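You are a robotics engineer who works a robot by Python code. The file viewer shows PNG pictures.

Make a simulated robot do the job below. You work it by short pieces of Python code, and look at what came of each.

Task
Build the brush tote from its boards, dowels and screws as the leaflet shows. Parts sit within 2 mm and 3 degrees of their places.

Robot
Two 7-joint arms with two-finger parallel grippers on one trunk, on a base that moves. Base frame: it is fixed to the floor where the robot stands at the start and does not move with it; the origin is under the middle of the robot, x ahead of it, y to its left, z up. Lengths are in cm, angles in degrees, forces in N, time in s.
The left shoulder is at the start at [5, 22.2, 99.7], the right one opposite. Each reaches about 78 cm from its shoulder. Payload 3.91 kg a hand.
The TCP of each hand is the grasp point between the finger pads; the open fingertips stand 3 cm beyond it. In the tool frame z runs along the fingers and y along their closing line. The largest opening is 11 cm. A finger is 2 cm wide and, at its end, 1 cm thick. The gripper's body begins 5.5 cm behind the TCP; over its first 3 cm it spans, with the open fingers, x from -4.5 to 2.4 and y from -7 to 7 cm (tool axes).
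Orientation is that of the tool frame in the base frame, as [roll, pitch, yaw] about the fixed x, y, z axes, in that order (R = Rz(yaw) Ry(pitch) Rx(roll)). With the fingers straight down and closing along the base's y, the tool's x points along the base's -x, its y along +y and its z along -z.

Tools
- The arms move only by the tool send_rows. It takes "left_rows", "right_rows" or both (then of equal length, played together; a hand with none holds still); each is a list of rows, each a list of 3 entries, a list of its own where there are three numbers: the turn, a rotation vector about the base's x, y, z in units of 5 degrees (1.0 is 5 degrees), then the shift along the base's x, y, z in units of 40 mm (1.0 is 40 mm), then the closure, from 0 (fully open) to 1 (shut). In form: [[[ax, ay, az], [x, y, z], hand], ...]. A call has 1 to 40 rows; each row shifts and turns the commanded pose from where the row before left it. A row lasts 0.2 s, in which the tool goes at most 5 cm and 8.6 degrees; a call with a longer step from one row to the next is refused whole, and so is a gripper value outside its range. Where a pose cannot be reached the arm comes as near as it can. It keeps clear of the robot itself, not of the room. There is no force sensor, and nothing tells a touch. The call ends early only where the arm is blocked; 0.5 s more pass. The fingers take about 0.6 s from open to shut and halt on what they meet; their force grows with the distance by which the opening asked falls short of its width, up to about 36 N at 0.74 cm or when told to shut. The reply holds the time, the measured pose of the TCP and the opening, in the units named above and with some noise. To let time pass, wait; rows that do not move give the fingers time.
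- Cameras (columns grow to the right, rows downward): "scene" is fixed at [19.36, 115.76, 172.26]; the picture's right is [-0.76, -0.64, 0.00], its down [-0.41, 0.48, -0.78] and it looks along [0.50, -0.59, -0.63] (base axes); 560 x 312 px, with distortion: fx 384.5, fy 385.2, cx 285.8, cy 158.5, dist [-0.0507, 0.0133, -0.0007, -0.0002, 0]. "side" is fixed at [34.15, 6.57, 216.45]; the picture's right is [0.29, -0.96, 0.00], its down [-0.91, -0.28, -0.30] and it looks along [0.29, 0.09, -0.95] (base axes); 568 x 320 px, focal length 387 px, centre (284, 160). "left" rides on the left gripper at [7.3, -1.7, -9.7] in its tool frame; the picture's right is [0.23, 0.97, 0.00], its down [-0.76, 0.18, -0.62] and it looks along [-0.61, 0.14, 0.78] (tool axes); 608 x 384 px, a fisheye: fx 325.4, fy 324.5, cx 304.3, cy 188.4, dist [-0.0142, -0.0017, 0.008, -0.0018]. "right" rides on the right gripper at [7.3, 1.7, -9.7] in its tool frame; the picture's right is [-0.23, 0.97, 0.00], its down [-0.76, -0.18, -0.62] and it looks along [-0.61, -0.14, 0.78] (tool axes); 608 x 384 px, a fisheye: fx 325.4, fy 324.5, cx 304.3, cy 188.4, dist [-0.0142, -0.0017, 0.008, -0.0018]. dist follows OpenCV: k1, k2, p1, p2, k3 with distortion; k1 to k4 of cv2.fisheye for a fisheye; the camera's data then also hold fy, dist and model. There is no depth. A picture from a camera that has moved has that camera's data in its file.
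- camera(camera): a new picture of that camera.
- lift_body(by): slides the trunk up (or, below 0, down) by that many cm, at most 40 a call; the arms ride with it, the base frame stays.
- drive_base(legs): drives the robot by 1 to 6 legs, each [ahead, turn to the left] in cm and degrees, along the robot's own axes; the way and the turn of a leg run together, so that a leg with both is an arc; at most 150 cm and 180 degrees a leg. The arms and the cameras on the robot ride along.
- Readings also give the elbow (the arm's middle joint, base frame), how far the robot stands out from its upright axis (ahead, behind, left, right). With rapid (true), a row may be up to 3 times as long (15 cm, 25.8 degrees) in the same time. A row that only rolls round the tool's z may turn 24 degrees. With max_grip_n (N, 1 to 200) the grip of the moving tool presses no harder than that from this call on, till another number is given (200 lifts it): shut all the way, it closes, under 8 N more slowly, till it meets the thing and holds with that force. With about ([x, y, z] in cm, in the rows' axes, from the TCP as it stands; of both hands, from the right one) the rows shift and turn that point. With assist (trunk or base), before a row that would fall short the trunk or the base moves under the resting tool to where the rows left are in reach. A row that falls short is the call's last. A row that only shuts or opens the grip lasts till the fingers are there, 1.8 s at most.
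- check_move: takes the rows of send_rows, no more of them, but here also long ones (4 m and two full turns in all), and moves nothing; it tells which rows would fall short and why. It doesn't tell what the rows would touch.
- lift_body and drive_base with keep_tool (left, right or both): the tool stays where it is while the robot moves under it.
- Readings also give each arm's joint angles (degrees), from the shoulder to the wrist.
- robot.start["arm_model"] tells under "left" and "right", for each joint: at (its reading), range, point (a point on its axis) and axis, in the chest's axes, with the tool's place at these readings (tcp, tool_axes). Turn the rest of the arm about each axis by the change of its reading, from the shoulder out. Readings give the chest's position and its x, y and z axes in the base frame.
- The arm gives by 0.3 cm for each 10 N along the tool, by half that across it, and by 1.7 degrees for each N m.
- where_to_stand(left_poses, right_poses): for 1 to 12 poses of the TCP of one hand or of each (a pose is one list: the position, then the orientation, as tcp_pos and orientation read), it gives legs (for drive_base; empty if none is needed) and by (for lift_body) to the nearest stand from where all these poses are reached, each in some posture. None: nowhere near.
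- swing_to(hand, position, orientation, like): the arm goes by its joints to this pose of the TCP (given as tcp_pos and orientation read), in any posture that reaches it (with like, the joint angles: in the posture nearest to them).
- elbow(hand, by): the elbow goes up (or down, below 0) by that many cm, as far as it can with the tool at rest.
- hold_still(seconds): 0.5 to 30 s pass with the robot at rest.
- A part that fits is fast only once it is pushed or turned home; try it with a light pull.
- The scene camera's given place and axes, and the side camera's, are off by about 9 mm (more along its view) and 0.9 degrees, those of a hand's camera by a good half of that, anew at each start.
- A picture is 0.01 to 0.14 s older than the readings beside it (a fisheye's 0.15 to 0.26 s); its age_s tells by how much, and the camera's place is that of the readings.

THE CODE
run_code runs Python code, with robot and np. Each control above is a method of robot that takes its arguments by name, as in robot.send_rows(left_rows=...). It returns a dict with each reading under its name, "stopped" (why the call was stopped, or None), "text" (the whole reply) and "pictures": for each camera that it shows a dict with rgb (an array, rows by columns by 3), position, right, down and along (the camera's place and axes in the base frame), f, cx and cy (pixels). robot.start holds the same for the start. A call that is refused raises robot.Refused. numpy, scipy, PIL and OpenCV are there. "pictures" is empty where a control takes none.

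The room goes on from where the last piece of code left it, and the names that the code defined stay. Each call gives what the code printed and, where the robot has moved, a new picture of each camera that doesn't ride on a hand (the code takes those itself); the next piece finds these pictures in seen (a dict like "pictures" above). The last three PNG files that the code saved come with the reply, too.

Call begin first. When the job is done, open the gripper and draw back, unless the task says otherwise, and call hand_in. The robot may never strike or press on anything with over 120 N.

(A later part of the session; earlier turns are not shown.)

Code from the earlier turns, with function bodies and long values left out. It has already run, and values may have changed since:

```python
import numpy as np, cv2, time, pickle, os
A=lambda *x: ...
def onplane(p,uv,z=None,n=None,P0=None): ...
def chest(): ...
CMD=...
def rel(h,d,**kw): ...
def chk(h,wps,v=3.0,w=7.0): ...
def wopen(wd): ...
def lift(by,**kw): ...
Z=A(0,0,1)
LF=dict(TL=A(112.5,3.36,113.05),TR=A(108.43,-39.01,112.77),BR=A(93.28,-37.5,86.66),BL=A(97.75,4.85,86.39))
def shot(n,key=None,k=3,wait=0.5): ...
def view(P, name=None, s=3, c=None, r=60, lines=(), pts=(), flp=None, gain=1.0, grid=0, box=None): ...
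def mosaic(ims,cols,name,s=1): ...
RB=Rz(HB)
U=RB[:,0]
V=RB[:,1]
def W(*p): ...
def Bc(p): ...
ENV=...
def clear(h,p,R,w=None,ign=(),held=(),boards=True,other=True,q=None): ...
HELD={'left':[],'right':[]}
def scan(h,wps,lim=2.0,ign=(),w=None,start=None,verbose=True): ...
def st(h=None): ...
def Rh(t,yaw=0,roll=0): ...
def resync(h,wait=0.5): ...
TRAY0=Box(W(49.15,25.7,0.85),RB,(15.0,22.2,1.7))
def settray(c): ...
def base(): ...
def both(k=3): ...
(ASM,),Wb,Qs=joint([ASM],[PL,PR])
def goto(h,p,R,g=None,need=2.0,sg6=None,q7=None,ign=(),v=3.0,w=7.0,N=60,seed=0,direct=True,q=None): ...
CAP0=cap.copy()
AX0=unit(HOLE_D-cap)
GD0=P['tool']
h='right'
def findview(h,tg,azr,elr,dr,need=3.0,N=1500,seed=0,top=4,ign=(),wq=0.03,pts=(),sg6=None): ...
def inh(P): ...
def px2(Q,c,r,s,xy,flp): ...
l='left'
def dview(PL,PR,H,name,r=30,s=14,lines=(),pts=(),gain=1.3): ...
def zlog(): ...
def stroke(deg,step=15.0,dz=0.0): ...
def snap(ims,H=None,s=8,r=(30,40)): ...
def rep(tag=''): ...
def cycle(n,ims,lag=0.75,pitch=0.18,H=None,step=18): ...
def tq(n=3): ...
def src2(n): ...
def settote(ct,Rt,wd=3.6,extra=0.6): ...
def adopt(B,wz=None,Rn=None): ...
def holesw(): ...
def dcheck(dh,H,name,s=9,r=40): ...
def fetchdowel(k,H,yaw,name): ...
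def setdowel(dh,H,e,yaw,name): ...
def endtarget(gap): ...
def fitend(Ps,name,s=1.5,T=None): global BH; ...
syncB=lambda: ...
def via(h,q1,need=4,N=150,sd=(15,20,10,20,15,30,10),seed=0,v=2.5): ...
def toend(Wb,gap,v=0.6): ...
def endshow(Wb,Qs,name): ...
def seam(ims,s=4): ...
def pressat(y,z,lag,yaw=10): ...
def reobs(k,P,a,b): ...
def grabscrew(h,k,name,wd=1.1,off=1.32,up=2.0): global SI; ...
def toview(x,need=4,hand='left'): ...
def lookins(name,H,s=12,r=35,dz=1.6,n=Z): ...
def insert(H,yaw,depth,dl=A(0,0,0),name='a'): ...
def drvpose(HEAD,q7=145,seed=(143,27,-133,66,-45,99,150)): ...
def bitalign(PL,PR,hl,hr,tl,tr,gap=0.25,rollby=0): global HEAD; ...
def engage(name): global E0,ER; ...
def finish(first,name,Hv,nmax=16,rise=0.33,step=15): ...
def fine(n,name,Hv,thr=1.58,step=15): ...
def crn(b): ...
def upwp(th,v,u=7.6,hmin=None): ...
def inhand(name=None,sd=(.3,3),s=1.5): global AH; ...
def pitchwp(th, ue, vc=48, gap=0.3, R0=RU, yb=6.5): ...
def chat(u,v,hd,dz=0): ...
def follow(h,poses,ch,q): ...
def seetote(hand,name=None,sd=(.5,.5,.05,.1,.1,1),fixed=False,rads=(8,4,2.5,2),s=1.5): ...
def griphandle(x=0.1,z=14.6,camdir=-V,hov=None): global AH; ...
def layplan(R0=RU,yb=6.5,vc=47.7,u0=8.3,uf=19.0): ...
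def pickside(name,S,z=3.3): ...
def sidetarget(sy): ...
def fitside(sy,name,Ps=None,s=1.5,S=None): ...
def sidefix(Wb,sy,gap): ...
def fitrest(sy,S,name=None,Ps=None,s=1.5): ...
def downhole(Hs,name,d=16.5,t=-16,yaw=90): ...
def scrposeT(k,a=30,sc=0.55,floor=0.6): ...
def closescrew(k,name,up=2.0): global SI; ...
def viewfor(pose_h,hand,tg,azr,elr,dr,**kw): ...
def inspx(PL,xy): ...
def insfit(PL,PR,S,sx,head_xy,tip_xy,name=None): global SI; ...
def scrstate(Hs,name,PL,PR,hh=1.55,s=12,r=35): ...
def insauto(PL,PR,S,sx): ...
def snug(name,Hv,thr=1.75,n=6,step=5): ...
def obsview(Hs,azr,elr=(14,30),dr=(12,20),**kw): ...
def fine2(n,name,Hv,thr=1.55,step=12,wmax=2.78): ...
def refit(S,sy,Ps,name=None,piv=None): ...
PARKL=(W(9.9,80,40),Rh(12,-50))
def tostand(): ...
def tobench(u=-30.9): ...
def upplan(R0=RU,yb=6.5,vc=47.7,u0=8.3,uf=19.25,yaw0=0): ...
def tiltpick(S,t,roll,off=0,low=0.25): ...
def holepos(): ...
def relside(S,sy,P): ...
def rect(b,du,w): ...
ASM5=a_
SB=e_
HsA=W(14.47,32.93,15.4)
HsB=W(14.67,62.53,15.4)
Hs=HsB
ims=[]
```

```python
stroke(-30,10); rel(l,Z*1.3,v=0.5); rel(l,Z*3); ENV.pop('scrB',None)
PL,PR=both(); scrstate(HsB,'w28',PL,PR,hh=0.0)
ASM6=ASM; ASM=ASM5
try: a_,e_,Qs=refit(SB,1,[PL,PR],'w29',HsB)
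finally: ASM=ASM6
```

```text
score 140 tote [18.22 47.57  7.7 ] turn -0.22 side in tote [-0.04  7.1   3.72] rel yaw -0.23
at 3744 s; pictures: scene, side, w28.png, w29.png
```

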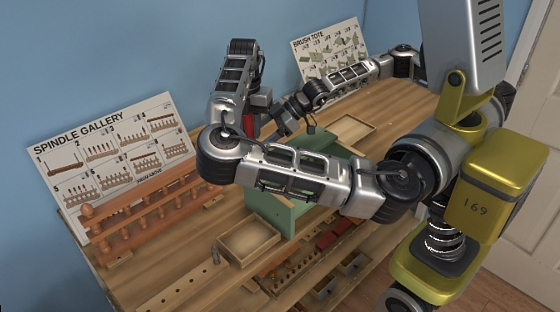

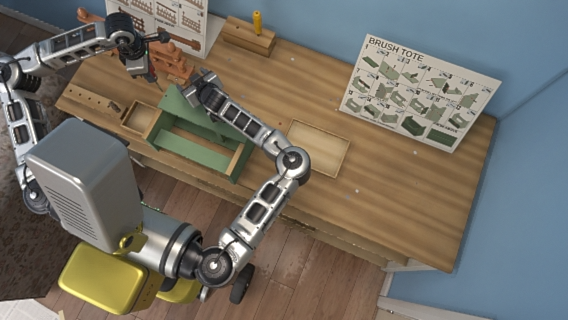

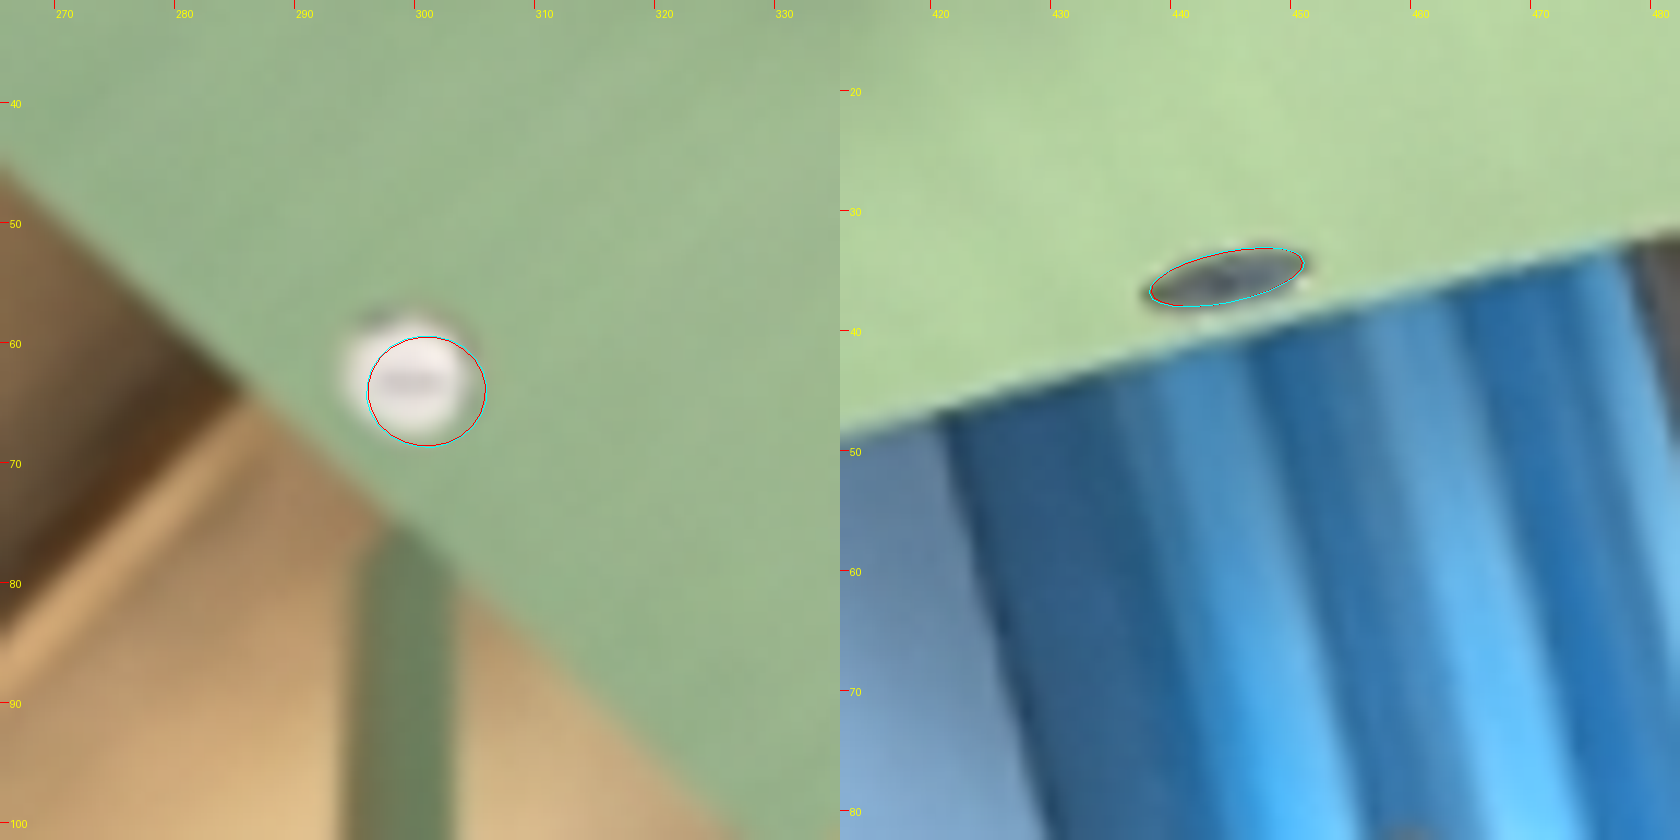

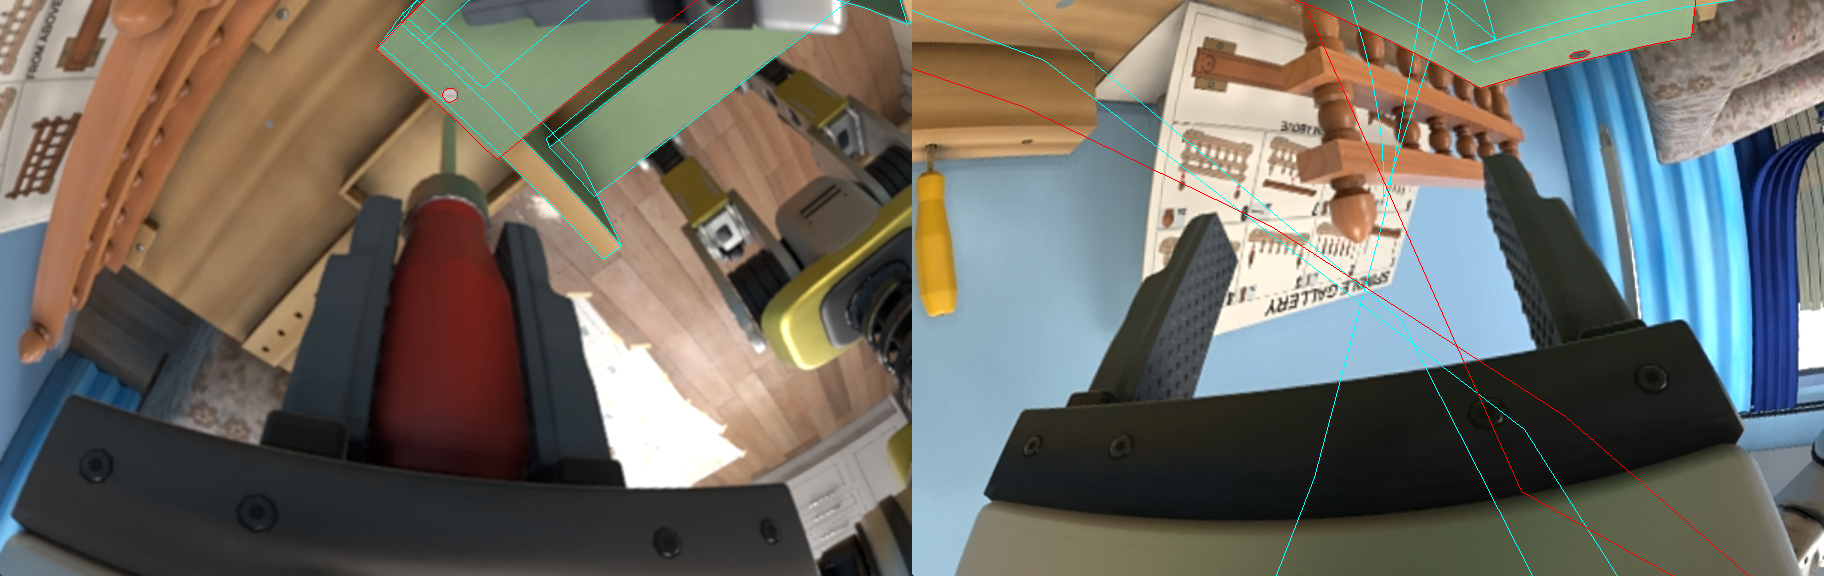

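```python
print(Bc(PARKL[0]),PARKL[1:] )
rel(l,Z*3)
goto(l,*PARKL,need=4,sg6=1); st(l)
rel(h,Z*5)
goto(h,HsA+Z*1.0-V*5.5,Rh(50,90,180),need=2.5); st(h)
P=shot(h,k=3)
mosaic([view(P,None,2,gain=1.3),view(P,None,6,c=HsA-Z*0.6-V*0.8,r=(100,64),flp=False,gain=1.6)],2,'w30')
```

```text
[ 9.9 80.  40. ] (array([[-0.55,  0.83,  0.12],
       [ 0.81,  0.56, -0.17],
       [-0.21,  0.  , -0.98]]),)
left B [ 9.76 80.02 39.99] w 2.69 q [ 130.   70. -100.   92.  -70.  106.  156.] el [-17.  92.  45.] err [-0.14  0.02 -0.01] [ 0.1 -0.1  0.1]
right B [14.32 27.39 16.42] w 7.99 q [ 80.  58. -93.  97. -50.  52. -71.] el [-9. -5. 35.] err [-0.15 -0.04  0.02] [ 0.2 -0.1 -0.2]
at 3759 s; pictures: scene, side
```

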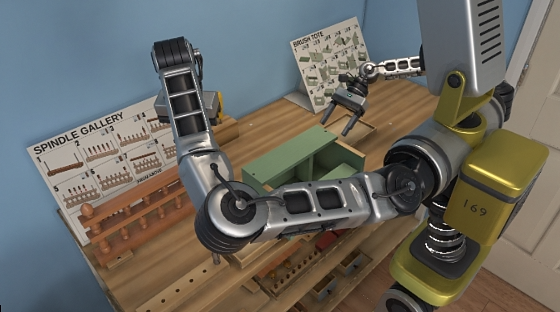

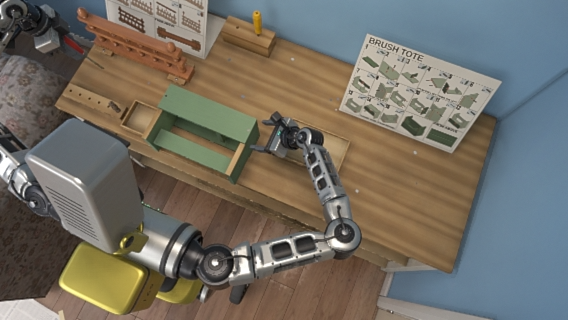

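```python
mosaic([view(P,None,2,gain=1.3),view(P,None,6,c=HsA-Z*0.6-V*0.8,r=(100,64),flp=False,gain=1.6)],1,'w31')
for n in ['tostand','tobench','griphandle','upplan','seetote','inhand','settote','swingq']:
    try: print(src2(n))
    except Exception as e: print(n,e)
```

```text
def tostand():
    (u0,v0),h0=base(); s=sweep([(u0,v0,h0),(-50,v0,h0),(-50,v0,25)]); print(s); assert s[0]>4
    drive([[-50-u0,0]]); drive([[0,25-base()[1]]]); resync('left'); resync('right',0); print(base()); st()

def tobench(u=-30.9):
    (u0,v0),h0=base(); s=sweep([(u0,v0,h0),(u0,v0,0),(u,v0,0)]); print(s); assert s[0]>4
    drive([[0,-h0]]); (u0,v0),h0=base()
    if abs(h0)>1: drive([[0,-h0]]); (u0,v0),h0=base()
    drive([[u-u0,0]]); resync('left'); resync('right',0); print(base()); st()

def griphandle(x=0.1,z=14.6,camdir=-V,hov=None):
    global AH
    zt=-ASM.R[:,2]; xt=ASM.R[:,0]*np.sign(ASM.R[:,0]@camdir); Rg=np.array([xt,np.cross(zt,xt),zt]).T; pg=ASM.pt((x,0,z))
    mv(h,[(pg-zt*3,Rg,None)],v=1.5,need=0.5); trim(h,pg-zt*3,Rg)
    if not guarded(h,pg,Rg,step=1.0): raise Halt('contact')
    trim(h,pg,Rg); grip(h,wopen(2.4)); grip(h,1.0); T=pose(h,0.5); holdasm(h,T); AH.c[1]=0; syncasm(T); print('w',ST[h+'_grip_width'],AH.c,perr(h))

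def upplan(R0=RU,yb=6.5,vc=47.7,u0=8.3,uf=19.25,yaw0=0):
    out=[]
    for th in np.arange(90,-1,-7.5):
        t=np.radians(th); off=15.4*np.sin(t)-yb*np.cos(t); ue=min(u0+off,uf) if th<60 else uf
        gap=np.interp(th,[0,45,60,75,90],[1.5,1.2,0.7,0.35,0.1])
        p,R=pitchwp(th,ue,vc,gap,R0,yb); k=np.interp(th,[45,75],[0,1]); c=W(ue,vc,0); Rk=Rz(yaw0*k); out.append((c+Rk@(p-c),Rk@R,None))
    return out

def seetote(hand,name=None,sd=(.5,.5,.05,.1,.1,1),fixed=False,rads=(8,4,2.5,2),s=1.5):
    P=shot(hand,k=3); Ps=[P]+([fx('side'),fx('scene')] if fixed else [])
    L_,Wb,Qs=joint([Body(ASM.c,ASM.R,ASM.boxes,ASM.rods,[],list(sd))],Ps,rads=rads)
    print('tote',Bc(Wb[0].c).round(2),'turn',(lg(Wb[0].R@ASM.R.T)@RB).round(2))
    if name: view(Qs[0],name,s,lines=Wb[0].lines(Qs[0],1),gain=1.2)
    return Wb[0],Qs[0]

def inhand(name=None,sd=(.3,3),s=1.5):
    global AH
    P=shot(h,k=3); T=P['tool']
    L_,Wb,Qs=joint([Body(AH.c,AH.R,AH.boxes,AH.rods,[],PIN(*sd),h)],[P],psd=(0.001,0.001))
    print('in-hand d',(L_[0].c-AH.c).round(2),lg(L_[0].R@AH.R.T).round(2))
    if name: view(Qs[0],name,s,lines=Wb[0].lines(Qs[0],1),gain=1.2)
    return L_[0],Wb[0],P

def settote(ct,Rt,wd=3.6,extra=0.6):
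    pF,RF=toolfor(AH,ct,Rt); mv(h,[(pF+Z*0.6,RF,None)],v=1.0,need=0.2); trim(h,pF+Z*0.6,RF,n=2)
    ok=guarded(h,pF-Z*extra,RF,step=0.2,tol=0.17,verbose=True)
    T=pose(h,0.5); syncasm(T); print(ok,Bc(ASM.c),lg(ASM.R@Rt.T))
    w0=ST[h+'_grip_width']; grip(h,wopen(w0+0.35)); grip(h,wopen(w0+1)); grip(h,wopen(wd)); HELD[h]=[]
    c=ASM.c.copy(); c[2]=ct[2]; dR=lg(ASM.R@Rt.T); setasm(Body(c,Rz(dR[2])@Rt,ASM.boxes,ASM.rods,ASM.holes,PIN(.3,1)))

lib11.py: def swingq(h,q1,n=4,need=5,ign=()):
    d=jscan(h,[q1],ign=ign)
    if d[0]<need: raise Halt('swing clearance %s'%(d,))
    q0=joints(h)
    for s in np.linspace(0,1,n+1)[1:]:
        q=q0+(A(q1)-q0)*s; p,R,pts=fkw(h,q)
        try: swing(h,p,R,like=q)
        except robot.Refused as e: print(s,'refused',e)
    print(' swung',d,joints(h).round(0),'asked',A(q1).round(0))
at 3759 s; pictures: w31.png
```

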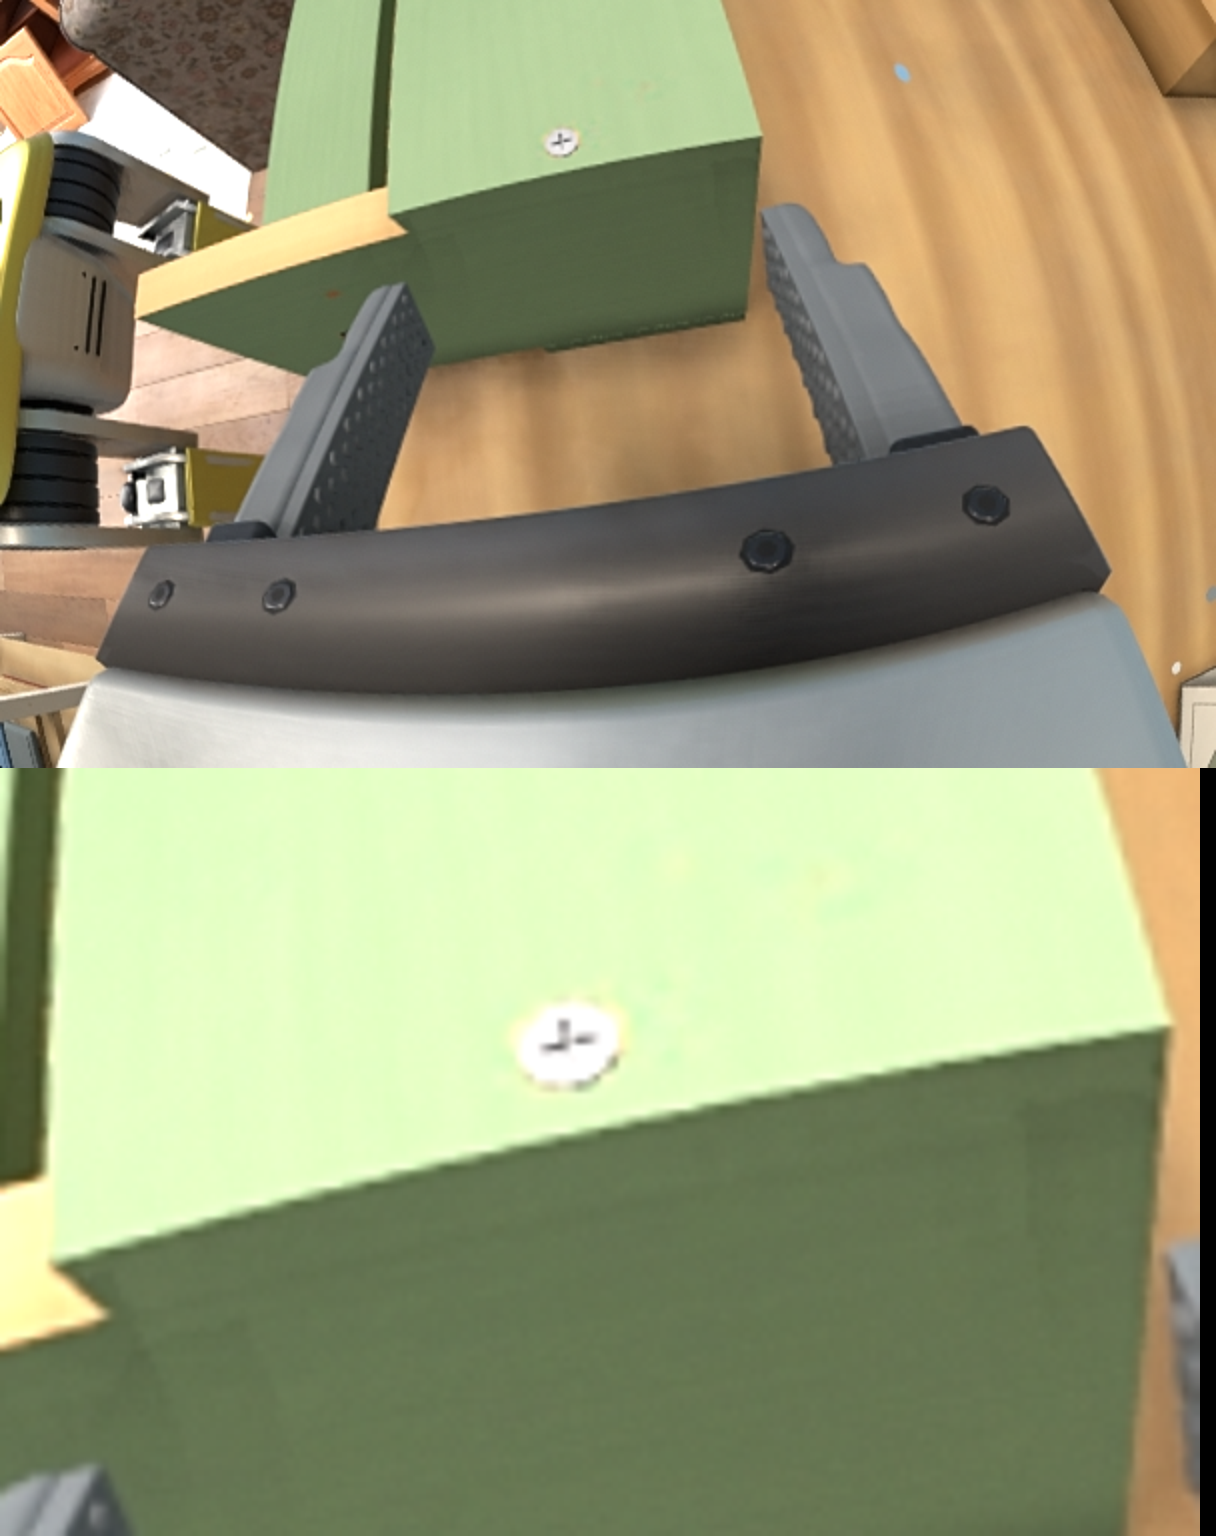

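```python
import glob,os
fs=sorted(glob.glob('*.png'),key=os.path.getmtime); print(os.getcwd(),len(fs)); print([f for f in fs][:120])
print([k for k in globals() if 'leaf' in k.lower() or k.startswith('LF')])
print({k:(Bc(v.c).round(1),v.d.round(1)) for k,v in ENV.items()})
```

```text
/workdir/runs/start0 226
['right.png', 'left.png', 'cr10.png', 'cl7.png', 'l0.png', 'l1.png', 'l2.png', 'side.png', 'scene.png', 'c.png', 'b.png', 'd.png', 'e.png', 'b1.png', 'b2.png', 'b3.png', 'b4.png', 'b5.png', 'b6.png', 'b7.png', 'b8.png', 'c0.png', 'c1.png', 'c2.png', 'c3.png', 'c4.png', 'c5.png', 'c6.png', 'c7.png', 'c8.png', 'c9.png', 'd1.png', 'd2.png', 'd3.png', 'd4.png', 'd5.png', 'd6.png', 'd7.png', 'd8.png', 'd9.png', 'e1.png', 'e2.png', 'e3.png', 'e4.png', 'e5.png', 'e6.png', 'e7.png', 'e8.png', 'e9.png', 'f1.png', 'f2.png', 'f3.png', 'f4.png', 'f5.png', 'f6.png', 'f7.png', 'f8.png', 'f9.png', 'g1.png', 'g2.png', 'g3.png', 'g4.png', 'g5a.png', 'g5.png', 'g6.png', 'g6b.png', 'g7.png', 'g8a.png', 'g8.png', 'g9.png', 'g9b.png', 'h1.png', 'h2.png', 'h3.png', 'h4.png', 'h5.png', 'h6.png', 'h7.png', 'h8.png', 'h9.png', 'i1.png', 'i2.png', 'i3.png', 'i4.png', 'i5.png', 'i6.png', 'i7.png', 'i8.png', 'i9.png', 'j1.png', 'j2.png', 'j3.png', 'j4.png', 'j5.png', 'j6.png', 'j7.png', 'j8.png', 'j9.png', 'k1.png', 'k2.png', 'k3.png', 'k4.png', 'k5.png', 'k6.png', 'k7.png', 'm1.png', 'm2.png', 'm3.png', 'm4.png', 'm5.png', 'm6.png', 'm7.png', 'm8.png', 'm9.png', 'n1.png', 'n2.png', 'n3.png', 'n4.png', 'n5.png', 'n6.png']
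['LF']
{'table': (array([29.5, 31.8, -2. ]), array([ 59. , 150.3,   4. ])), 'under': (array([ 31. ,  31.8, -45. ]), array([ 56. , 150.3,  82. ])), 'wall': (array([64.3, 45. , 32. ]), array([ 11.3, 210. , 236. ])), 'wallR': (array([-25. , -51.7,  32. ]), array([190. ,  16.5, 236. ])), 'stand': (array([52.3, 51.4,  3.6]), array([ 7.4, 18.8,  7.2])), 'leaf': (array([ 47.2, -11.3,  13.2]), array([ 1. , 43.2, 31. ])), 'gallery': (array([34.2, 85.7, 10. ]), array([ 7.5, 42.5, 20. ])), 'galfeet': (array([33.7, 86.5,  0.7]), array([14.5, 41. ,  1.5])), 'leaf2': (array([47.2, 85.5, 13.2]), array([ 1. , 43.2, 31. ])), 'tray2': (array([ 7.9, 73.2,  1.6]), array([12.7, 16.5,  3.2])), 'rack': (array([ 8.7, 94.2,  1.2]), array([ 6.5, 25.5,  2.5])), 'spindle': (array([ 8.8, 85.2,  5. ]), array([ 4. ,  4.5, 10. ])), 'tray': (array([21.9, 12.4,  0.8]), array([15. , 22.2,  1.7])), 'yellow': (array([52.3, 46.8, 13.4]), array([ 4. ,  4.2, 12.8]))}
at 3759 s; pictures: none, as the robot has not moved
```

```python
from PIL import Image
for f in ['l0.png','l1.png','l2.png']:
    im=Image.open(f); print(f,im.size)
print(type(LF), LF.keys() if hasattr(LF,'keys') else getattr(LF,'shape',LF))
```

```text
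l0.png (1600, 1120)
l1.png (1600, 1120)
l2.png (1600, 1120)
<class 'dict'> dict_keys(['TL', 'TR', 'BR', 'BL'])
at 3759 s; pictures: none, as the robot has not moved
```

View /workdir/runs/start0/l2.png

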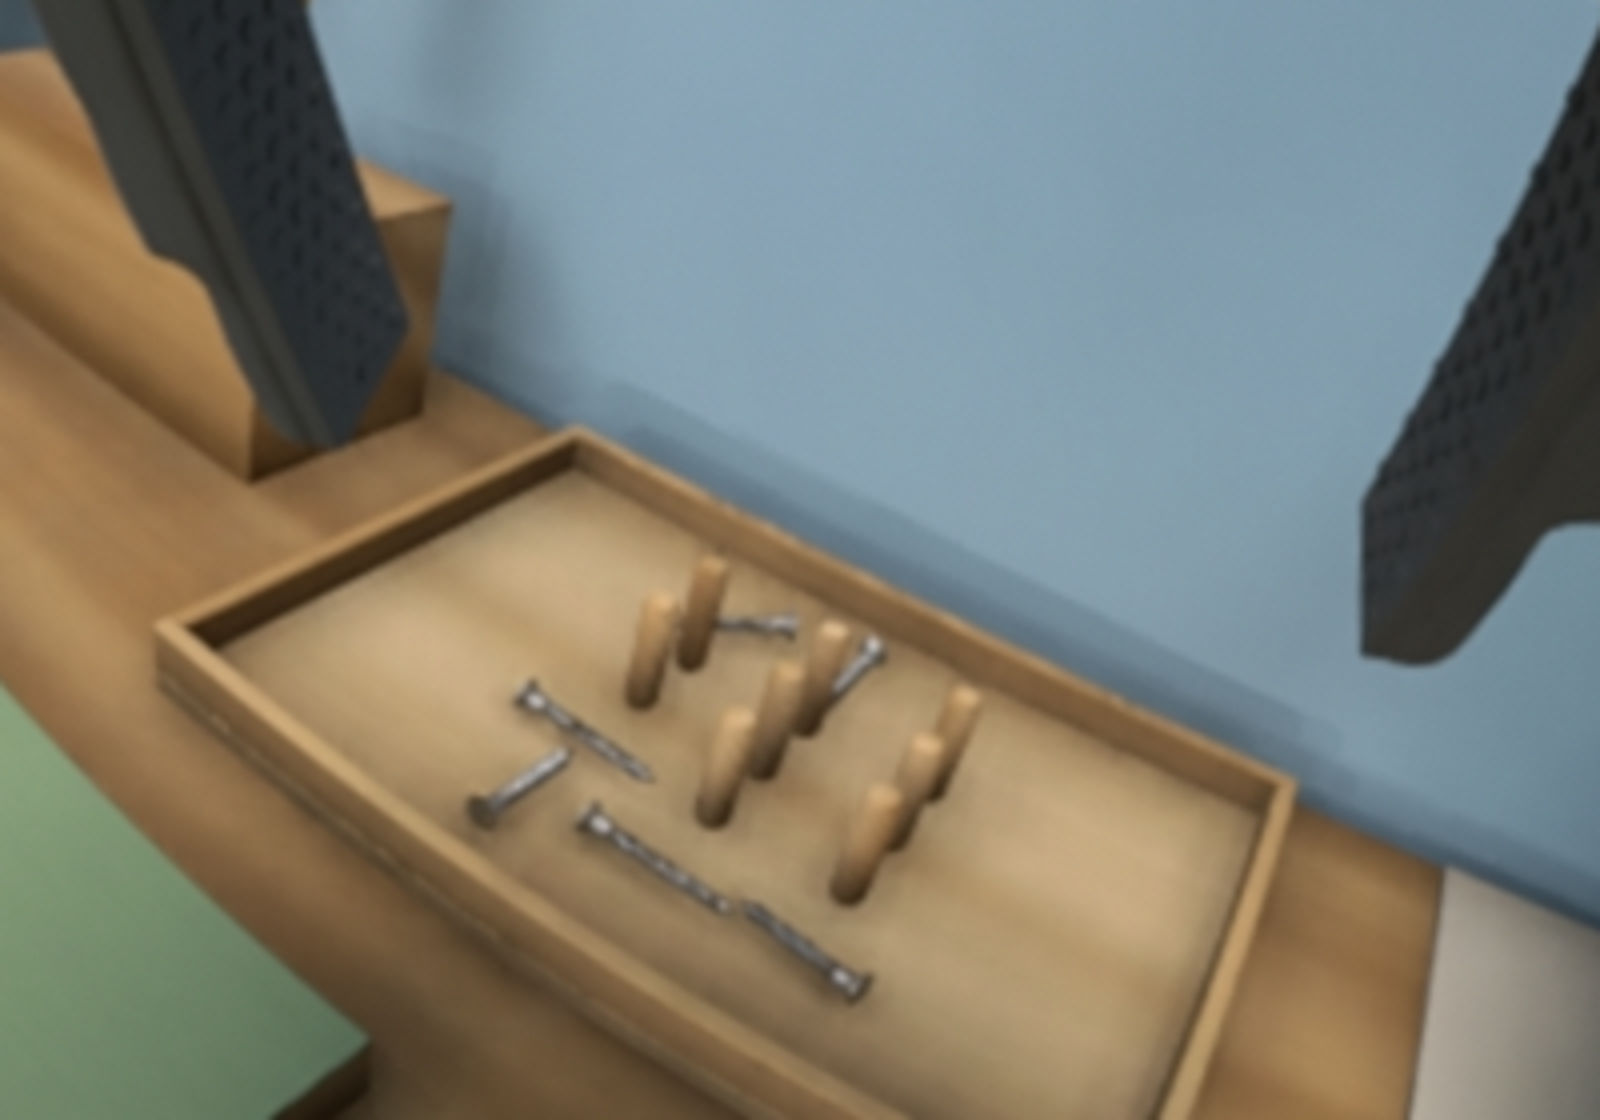

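```python
for n in ['findview','viewfor','pitchwp','tostand','sweep','travel','settray','smooth']:
    try: print(src2(n))
    except Exception as e: print(n,e)
print({k:Bc(v) for k,v in LF.items()})
```

```text
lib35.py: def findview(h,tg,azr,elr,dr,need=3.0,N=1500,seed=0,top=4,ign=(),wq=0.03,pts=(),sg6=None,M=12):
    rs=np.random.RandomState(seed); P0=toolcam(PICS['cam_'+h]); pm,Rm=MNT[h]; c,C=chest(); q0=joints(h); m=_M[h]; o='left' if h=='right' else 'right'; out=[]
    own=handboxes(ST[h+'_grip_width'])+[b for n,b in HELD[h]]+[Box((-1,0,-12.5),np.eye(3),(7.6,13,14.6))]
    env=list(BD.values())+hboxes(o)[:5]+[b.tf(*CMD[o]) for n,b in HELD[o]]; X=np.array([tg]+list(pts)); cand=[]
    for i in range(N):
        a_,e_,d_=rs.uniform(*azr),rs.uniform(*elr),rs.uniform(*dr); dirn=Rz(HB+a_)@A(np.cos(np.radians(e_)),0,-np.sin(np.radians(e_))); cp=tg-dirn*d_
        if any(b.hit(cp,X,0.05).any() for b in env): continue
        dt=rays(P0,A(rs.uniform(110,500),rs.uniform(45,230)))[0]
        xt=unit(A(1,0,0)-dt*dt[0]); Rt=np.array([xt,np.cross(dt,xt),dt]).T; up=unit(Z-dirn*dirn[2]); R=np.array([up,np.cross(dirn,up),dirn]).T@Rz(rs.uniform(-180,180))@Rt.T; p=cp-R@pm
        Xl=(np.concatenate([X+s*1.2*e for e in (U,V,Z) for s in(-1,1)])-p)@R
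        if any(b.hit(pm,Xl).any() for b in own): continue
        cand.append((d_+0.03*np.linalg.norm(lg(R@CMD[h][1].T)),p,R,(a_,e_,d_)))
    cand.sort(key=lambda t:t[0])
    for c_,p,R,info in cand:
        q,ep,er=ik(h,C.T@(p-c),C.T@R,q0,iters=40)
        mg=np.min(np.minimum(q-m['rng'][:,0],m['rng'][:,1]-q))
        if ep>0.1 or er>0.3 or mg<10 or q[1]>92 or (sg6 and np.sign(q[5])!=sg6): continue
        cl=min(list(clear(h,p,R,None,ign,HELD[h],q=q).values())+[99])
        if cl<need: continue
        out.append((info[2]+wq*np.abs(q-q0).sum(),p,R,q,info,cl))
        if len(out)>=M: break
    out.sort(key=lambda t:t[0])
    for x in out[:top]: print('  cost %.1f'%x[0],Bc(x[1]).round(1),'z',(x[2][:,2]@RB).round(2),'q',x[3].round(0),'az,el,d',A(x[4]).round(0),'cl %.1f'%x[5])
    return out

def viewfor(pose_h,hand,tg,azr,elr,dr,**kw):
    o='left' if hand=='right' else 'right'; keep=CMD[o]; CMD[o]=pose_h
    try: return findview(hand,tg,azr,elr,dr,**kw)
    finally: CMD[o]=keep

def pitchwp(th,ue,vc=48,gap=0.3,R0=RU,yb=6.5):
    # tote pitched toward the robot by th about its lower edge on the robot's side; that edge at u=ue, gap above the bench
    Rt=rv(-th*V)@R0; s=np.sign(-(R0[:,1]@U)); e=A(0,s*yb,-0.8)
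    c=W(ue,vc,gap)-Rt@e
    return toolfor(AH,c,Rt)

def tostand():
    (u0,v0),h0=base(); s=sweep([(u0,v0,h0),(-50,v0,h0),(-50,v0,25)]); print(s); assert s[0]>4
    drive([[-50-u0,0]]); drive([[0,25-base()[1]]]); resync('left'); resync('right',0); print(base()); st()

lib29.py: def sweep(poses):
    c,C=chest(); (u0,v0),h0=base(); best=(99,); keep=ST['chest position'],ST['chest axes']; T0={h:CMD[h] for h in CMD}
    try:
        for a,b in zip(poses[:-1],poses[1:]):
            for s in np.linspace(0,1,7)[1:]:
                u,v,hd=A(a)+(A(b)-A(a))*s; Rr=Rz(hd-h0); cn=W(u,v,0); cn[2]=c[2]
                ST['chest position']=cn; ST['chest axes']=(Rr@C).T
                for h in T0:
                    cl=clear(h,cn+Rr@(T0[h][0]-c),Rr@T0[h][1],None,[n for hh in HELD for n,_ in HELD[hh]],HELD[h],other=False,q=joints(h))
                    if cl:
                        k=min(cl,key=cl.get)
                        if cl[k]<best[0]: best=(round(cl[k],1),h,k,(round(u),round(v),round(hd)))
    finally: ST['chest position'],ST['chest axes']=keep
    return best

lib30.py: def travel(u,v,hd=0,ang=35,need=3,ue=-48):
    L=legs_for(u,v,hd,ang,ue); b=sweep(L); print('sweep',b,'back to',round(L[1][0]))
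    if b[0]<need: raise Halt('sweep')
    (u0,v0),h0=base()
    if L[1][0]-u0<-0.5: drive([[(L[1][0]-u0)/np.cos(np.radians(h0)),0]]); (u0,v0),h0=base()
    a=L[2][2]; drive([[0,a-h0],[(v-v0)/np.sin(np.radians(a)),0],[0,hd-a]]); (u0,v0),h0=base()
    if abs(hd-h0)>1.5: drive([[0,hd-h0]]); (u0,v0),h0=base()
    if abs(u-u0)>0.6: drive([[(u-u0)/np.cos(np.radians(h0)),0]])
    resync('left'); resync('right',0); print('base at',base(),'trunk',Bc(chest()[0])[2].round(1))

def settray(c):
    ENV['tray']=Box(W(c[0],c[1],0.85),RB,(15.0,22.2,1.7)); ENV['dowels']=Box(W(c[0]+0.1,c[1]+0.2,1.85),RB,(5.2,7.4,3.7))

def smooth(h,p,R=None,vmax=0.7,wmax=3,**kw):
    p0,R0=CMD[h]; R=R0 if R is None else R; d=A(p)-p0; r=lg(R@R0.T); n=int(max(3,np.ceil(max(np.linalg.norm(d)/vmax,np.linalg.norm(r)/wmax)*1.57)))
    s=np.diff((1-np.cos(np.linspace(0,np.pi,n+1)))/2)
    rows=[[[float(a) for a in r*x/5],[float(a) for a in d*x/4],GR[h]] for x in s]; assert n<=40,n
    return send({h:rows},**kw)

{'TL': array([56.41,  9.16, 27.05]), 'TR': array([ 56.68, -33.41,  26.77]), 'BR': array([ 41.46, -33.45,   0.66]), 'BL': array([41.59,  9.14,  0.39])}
at 3759 s; pictures: none, as the robot has not moved
```

```python
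tg=W(46,-18,8.5)
vs=findview(h,tg,(-40,-5),(20,45),(20,26),need=5,N=800,top=3)
rel(h,Z*6-V*4)
toview(vs[0],need=4,hand=h)
P=shot(h,k=4); view(P,'w32',3,gain=1.0)
```

```text
cost 28.2 [ 35.6 -16.6  13.7] z [ 0.9  -0.27 -0.35] q [ 69.  52. -91.  37. -28.  -1. -58.] az,el,d [-5. 41. 23.] cl 5.7
  cost 28.6 [ 33.8 -13.5  13.6] z [ 0.74 -0.2  -0.64] q [  81.   55. -103.   46.  -91.   22.  -54.] az,el,d [-37.  38.  24.] cl 7.9
  cost 28.8 [ 35.8 -15.   16.3] z [ 0.81 -0.13 -0.57] q [ 77.  51. -90.  33. -68.  24. -93.] az,el,d [-33.  44.  24.] cl 7.7
right B [ 35.6  -16.61  13.64] w 7.99 q [ 67.  51. -87.  36. -48.  -1. -41.] el [-7. -2. 30.] err [ 0.04  0.01 -0.09] [-0.2 -0.3  0.4]
at 3765 s; pictures: scene, side, w32.png
```

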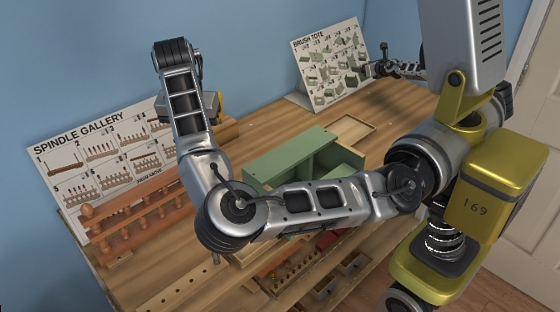

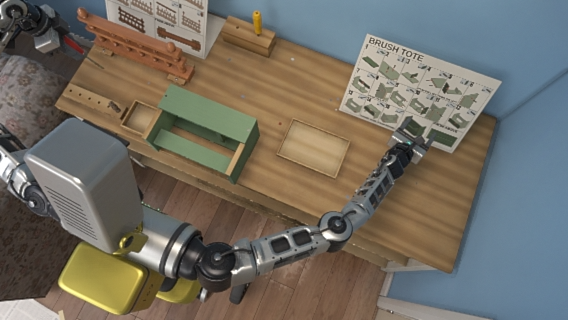

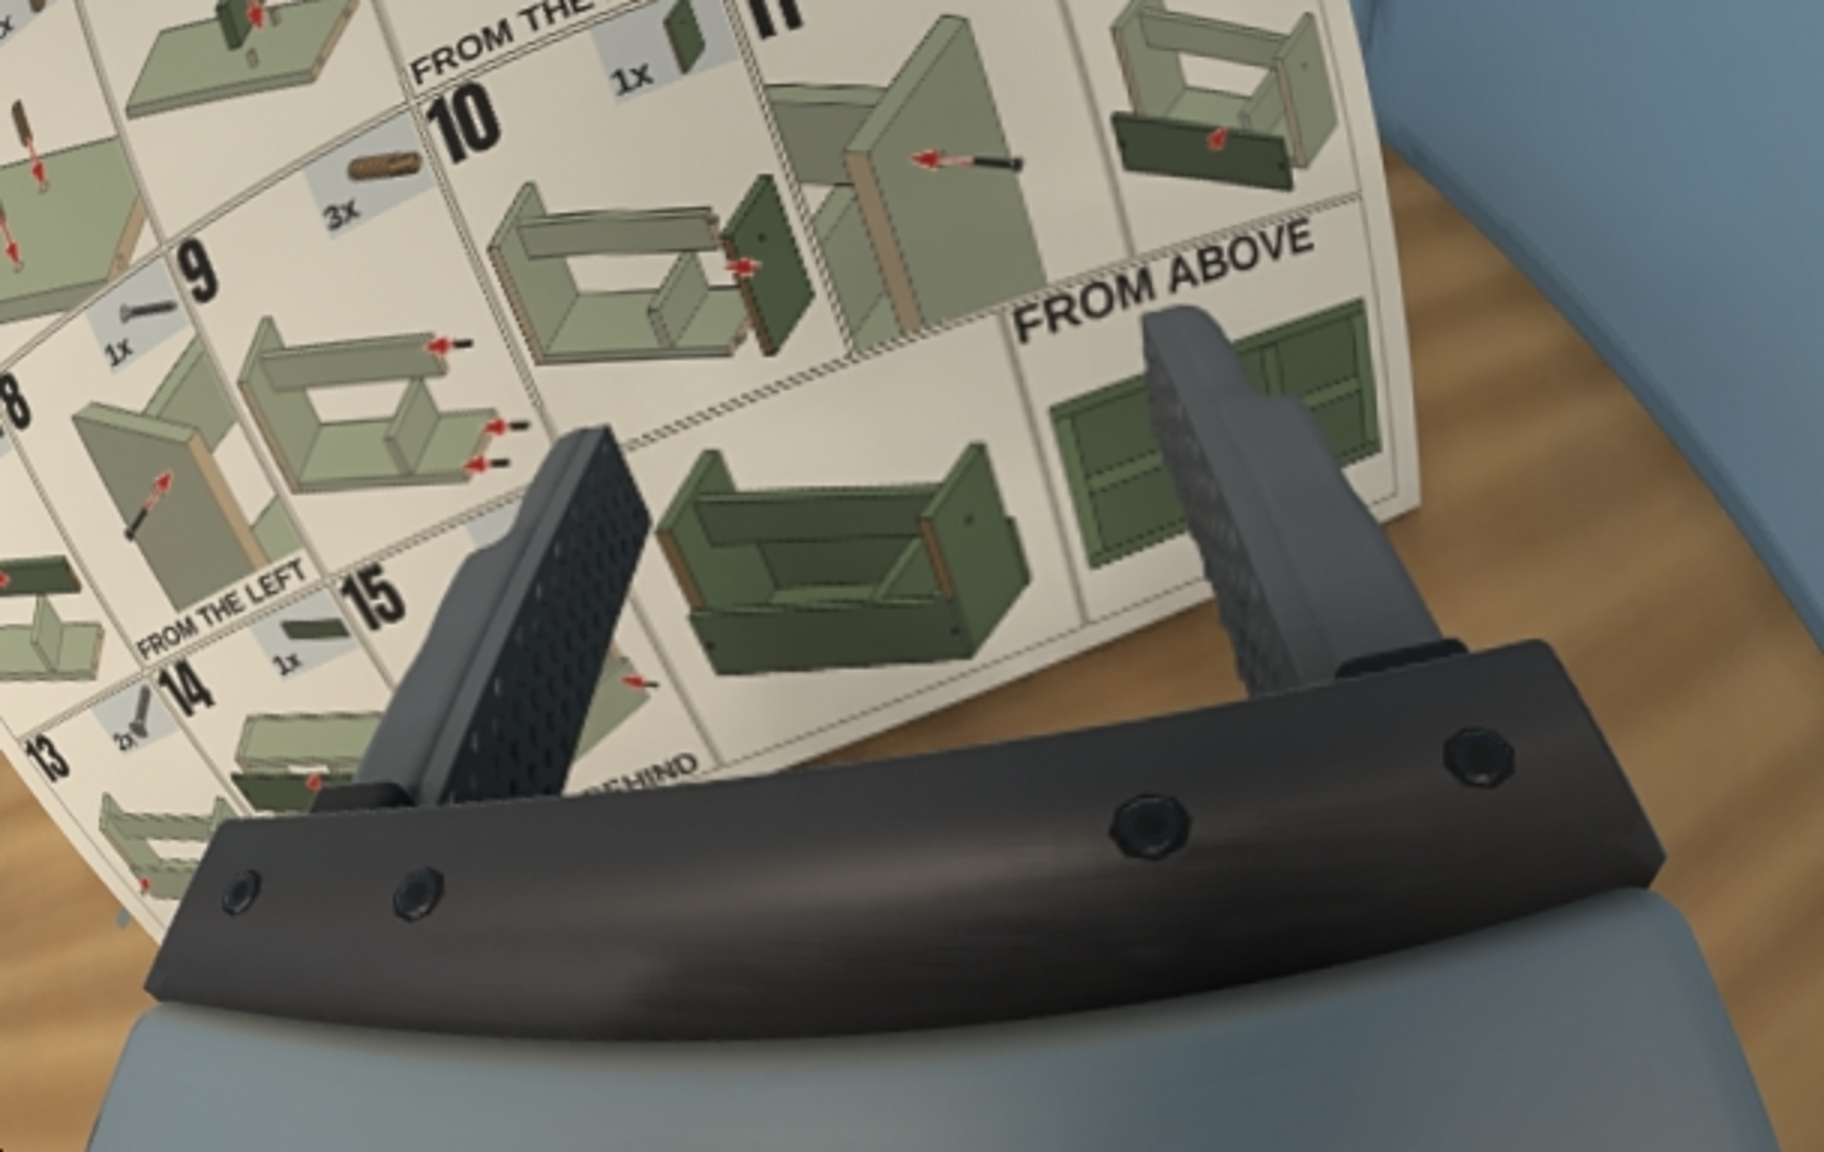

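```python
print(src2('lift')); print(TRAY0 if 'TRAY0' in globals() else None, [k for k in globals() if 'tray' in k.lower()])
print(Bc(GD0[0]),GD0[1].T@RB,Bc(CAP0),AX0@RB)
Rt=Rh(52,0,180); tc=A(21.9,12.45)
def traypose(tc,w=0.8): 
    return W(tc[0]-7.5+3.3,tc[1]-10.9,w)-Rt@A(-1,0,3)
rel(h,-U*8+Z*4)
goto(h,traypose(tc,7.0),Rt,g=wopen(3.0),need=3); st(h)
P=shot(h,k=3)
def trayl(tc,w=1.7): 
    cs=[W(tc[0]+a*7.5,tc[1]+b*11.1,w) for a,b in((-1,-1),(1,-1),(1,1),(-1,1),(-1,-1))]
    return [(np.concatenate([np.linspace(cs[i],cs[i+1],12) for i in range(4)]),1)]
view(P,'w33',3,lines=trayl(tc))
```

```text
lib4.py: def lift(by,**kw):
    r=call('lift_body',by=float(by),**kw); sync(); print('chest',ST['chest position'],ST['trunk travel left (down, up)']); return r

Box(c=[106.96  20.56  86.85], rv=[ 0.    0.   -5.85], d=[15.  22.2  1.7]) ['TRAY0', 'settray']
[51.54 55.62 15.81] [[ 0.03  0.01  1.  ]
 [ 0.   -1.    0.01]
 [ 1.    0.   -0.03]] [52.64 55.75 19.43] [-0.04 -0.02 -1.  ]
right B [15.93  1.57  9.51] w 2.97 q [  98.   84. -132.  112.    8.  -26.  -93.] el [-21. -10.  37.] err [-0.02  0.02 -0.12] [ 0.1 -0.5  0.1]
at 3769 s; pictures: scene, side, w33.png
```

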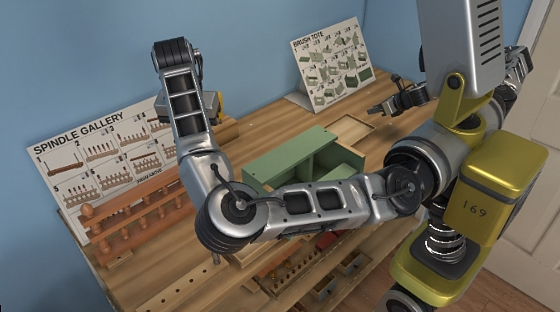

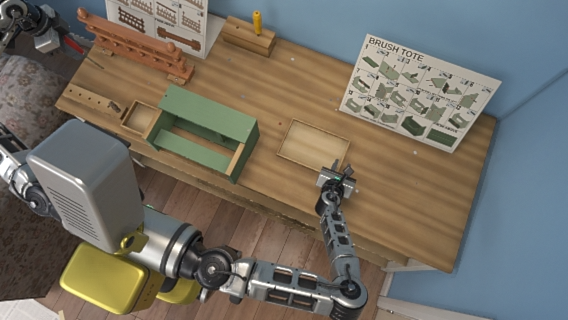

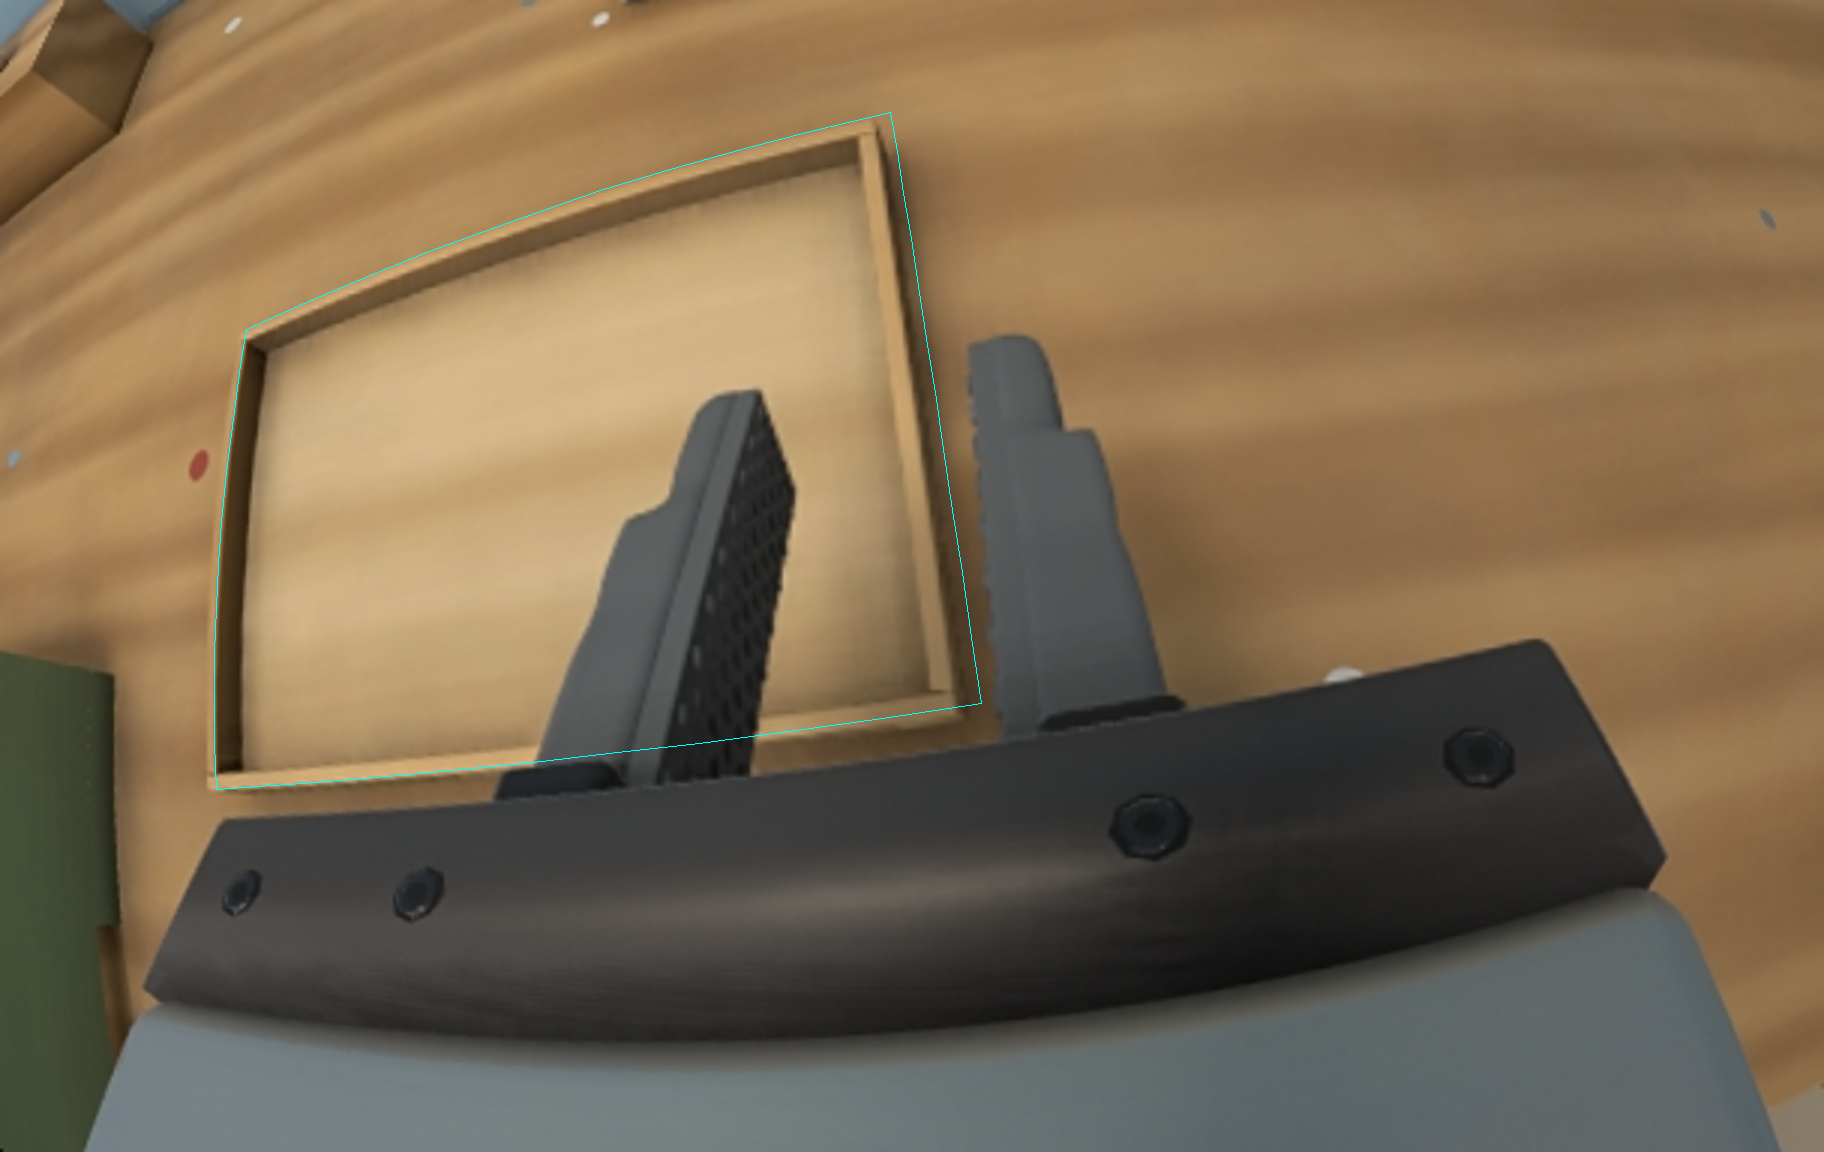

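```python
print(src2('onplane')); print(src2('chk'))
for w_ in (1.4,1.7):
    print(w_,[Bc(onplane(P,A(x)/3,W(0,0,w_)[2])).round(2) for x in [(874,124),(952,708),(208,785),(240,337)]])
print(Bc(TRAY0.c),base(),Bc(chest()[0]))
pG=traypose(tc); pE=traypose((49.15,25.7))
print(chk(h,[(pG,Rt,None),(pG+(pE-pG)*0.5,Rt,None),(pE,Rt,None)]))
```

```text
lib1.py: def onplane(p,uv,z=None,n=None,P0=None):
    d=rays(p,uv); o=np.array(p['position'],float)
    if n is None: n=A(0,0,1); P0=A(0,0,z)
    t=((P0-o)@n)/(d@n); return o+d*t[:,None]

lib4.py: def chk(h,wps,v=3.0,w=7.0):
    rows,p,R,g=mkrows(*CMD[h],wps,GR[h],1e3,170); r=robot.check_move(**{h+'_rows':rows}); return r['text']

1.4 [array([[29.32,  1.83,  1.4 ]]), array([[14.4 ,  1.96,  1.4 ]]), array([[14.53, 24.26,  1.4 ]]), array([[29.4 , 24.14,  1.4 ]])]
1.7 [array([[29.06,  1.79,  1.7 ]]), array([[14.37,  1.92,  1.7 ]]), array([[14.5 , 23.88,  1.7 ]]), array([[29.14, 23.76,  1.7 ]])]
[49.15 25.7   0.85] (array([-30.74,  42.05]), np.float64(0.2722389723977501)) [-30.74  42.05  37.38]
every row is in reach
at 3769 s; pictures: scene, side
```

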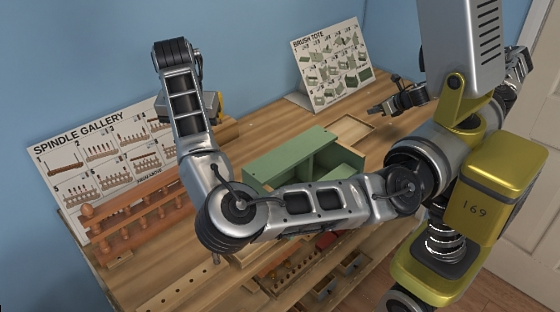

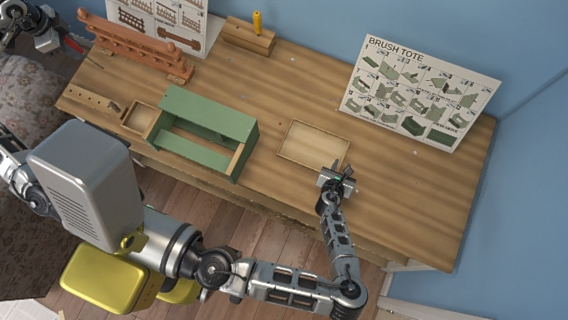

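```python
tc=A(21.9,13.05); settray(tc); ENV.pop('dowels',None)
p_,R_=CMD[l]; c_=clear(l,p_-Z*8,R_,None,['driver'],HELD[l],q=None); print(sorted(c_.items(),key=lambda t:t[1])[:3])
lift(-8,keep_tool='right'); resync('left'); resync('right'); st()
pG=traypose(tc,0.75)
way=[A(27.9,13.05),A(32.9,25.7),A(41,25.7),A(49.15,25.7)]
wps=[(pG,Rt,None)]+[(traypose(x,0.75),Rt,None) for x in way]
print(chk(h,wps)); print(scan(h,wps,ign=['tray','table'],w=0.5))
```

```text
[(('held:drvS', 'spindle'), np.float64(10.130165842330014)), (('held:drvS', 'sideB'), np.float64(14.579962236822942)), (('held:drvS', 'endA'), np.float64(14.931037204994027))]
chest [28.88, 44.84, 115.57] [-39.6, 8.6]
left B [ 9.8  80.04 31.92] w 2.69 q [ 132.   70. -102.   92.  -69.  105.  156.] el [-17.  92.  37.] err [-0.02 -0.03 -0.04] [ 0.1 -0.   0. ]
right B [15.93  1.55  9.67] w 2.97 q [ 115.   92. -132.  118.   39.  -34. -125.] el [-25. -10.  29.] err [-0.01  0.08 -0.04] [ 0.  0. -0.]
every row is in reach
2.7499999999999893
at 3772 s; pictures: scene, side
```

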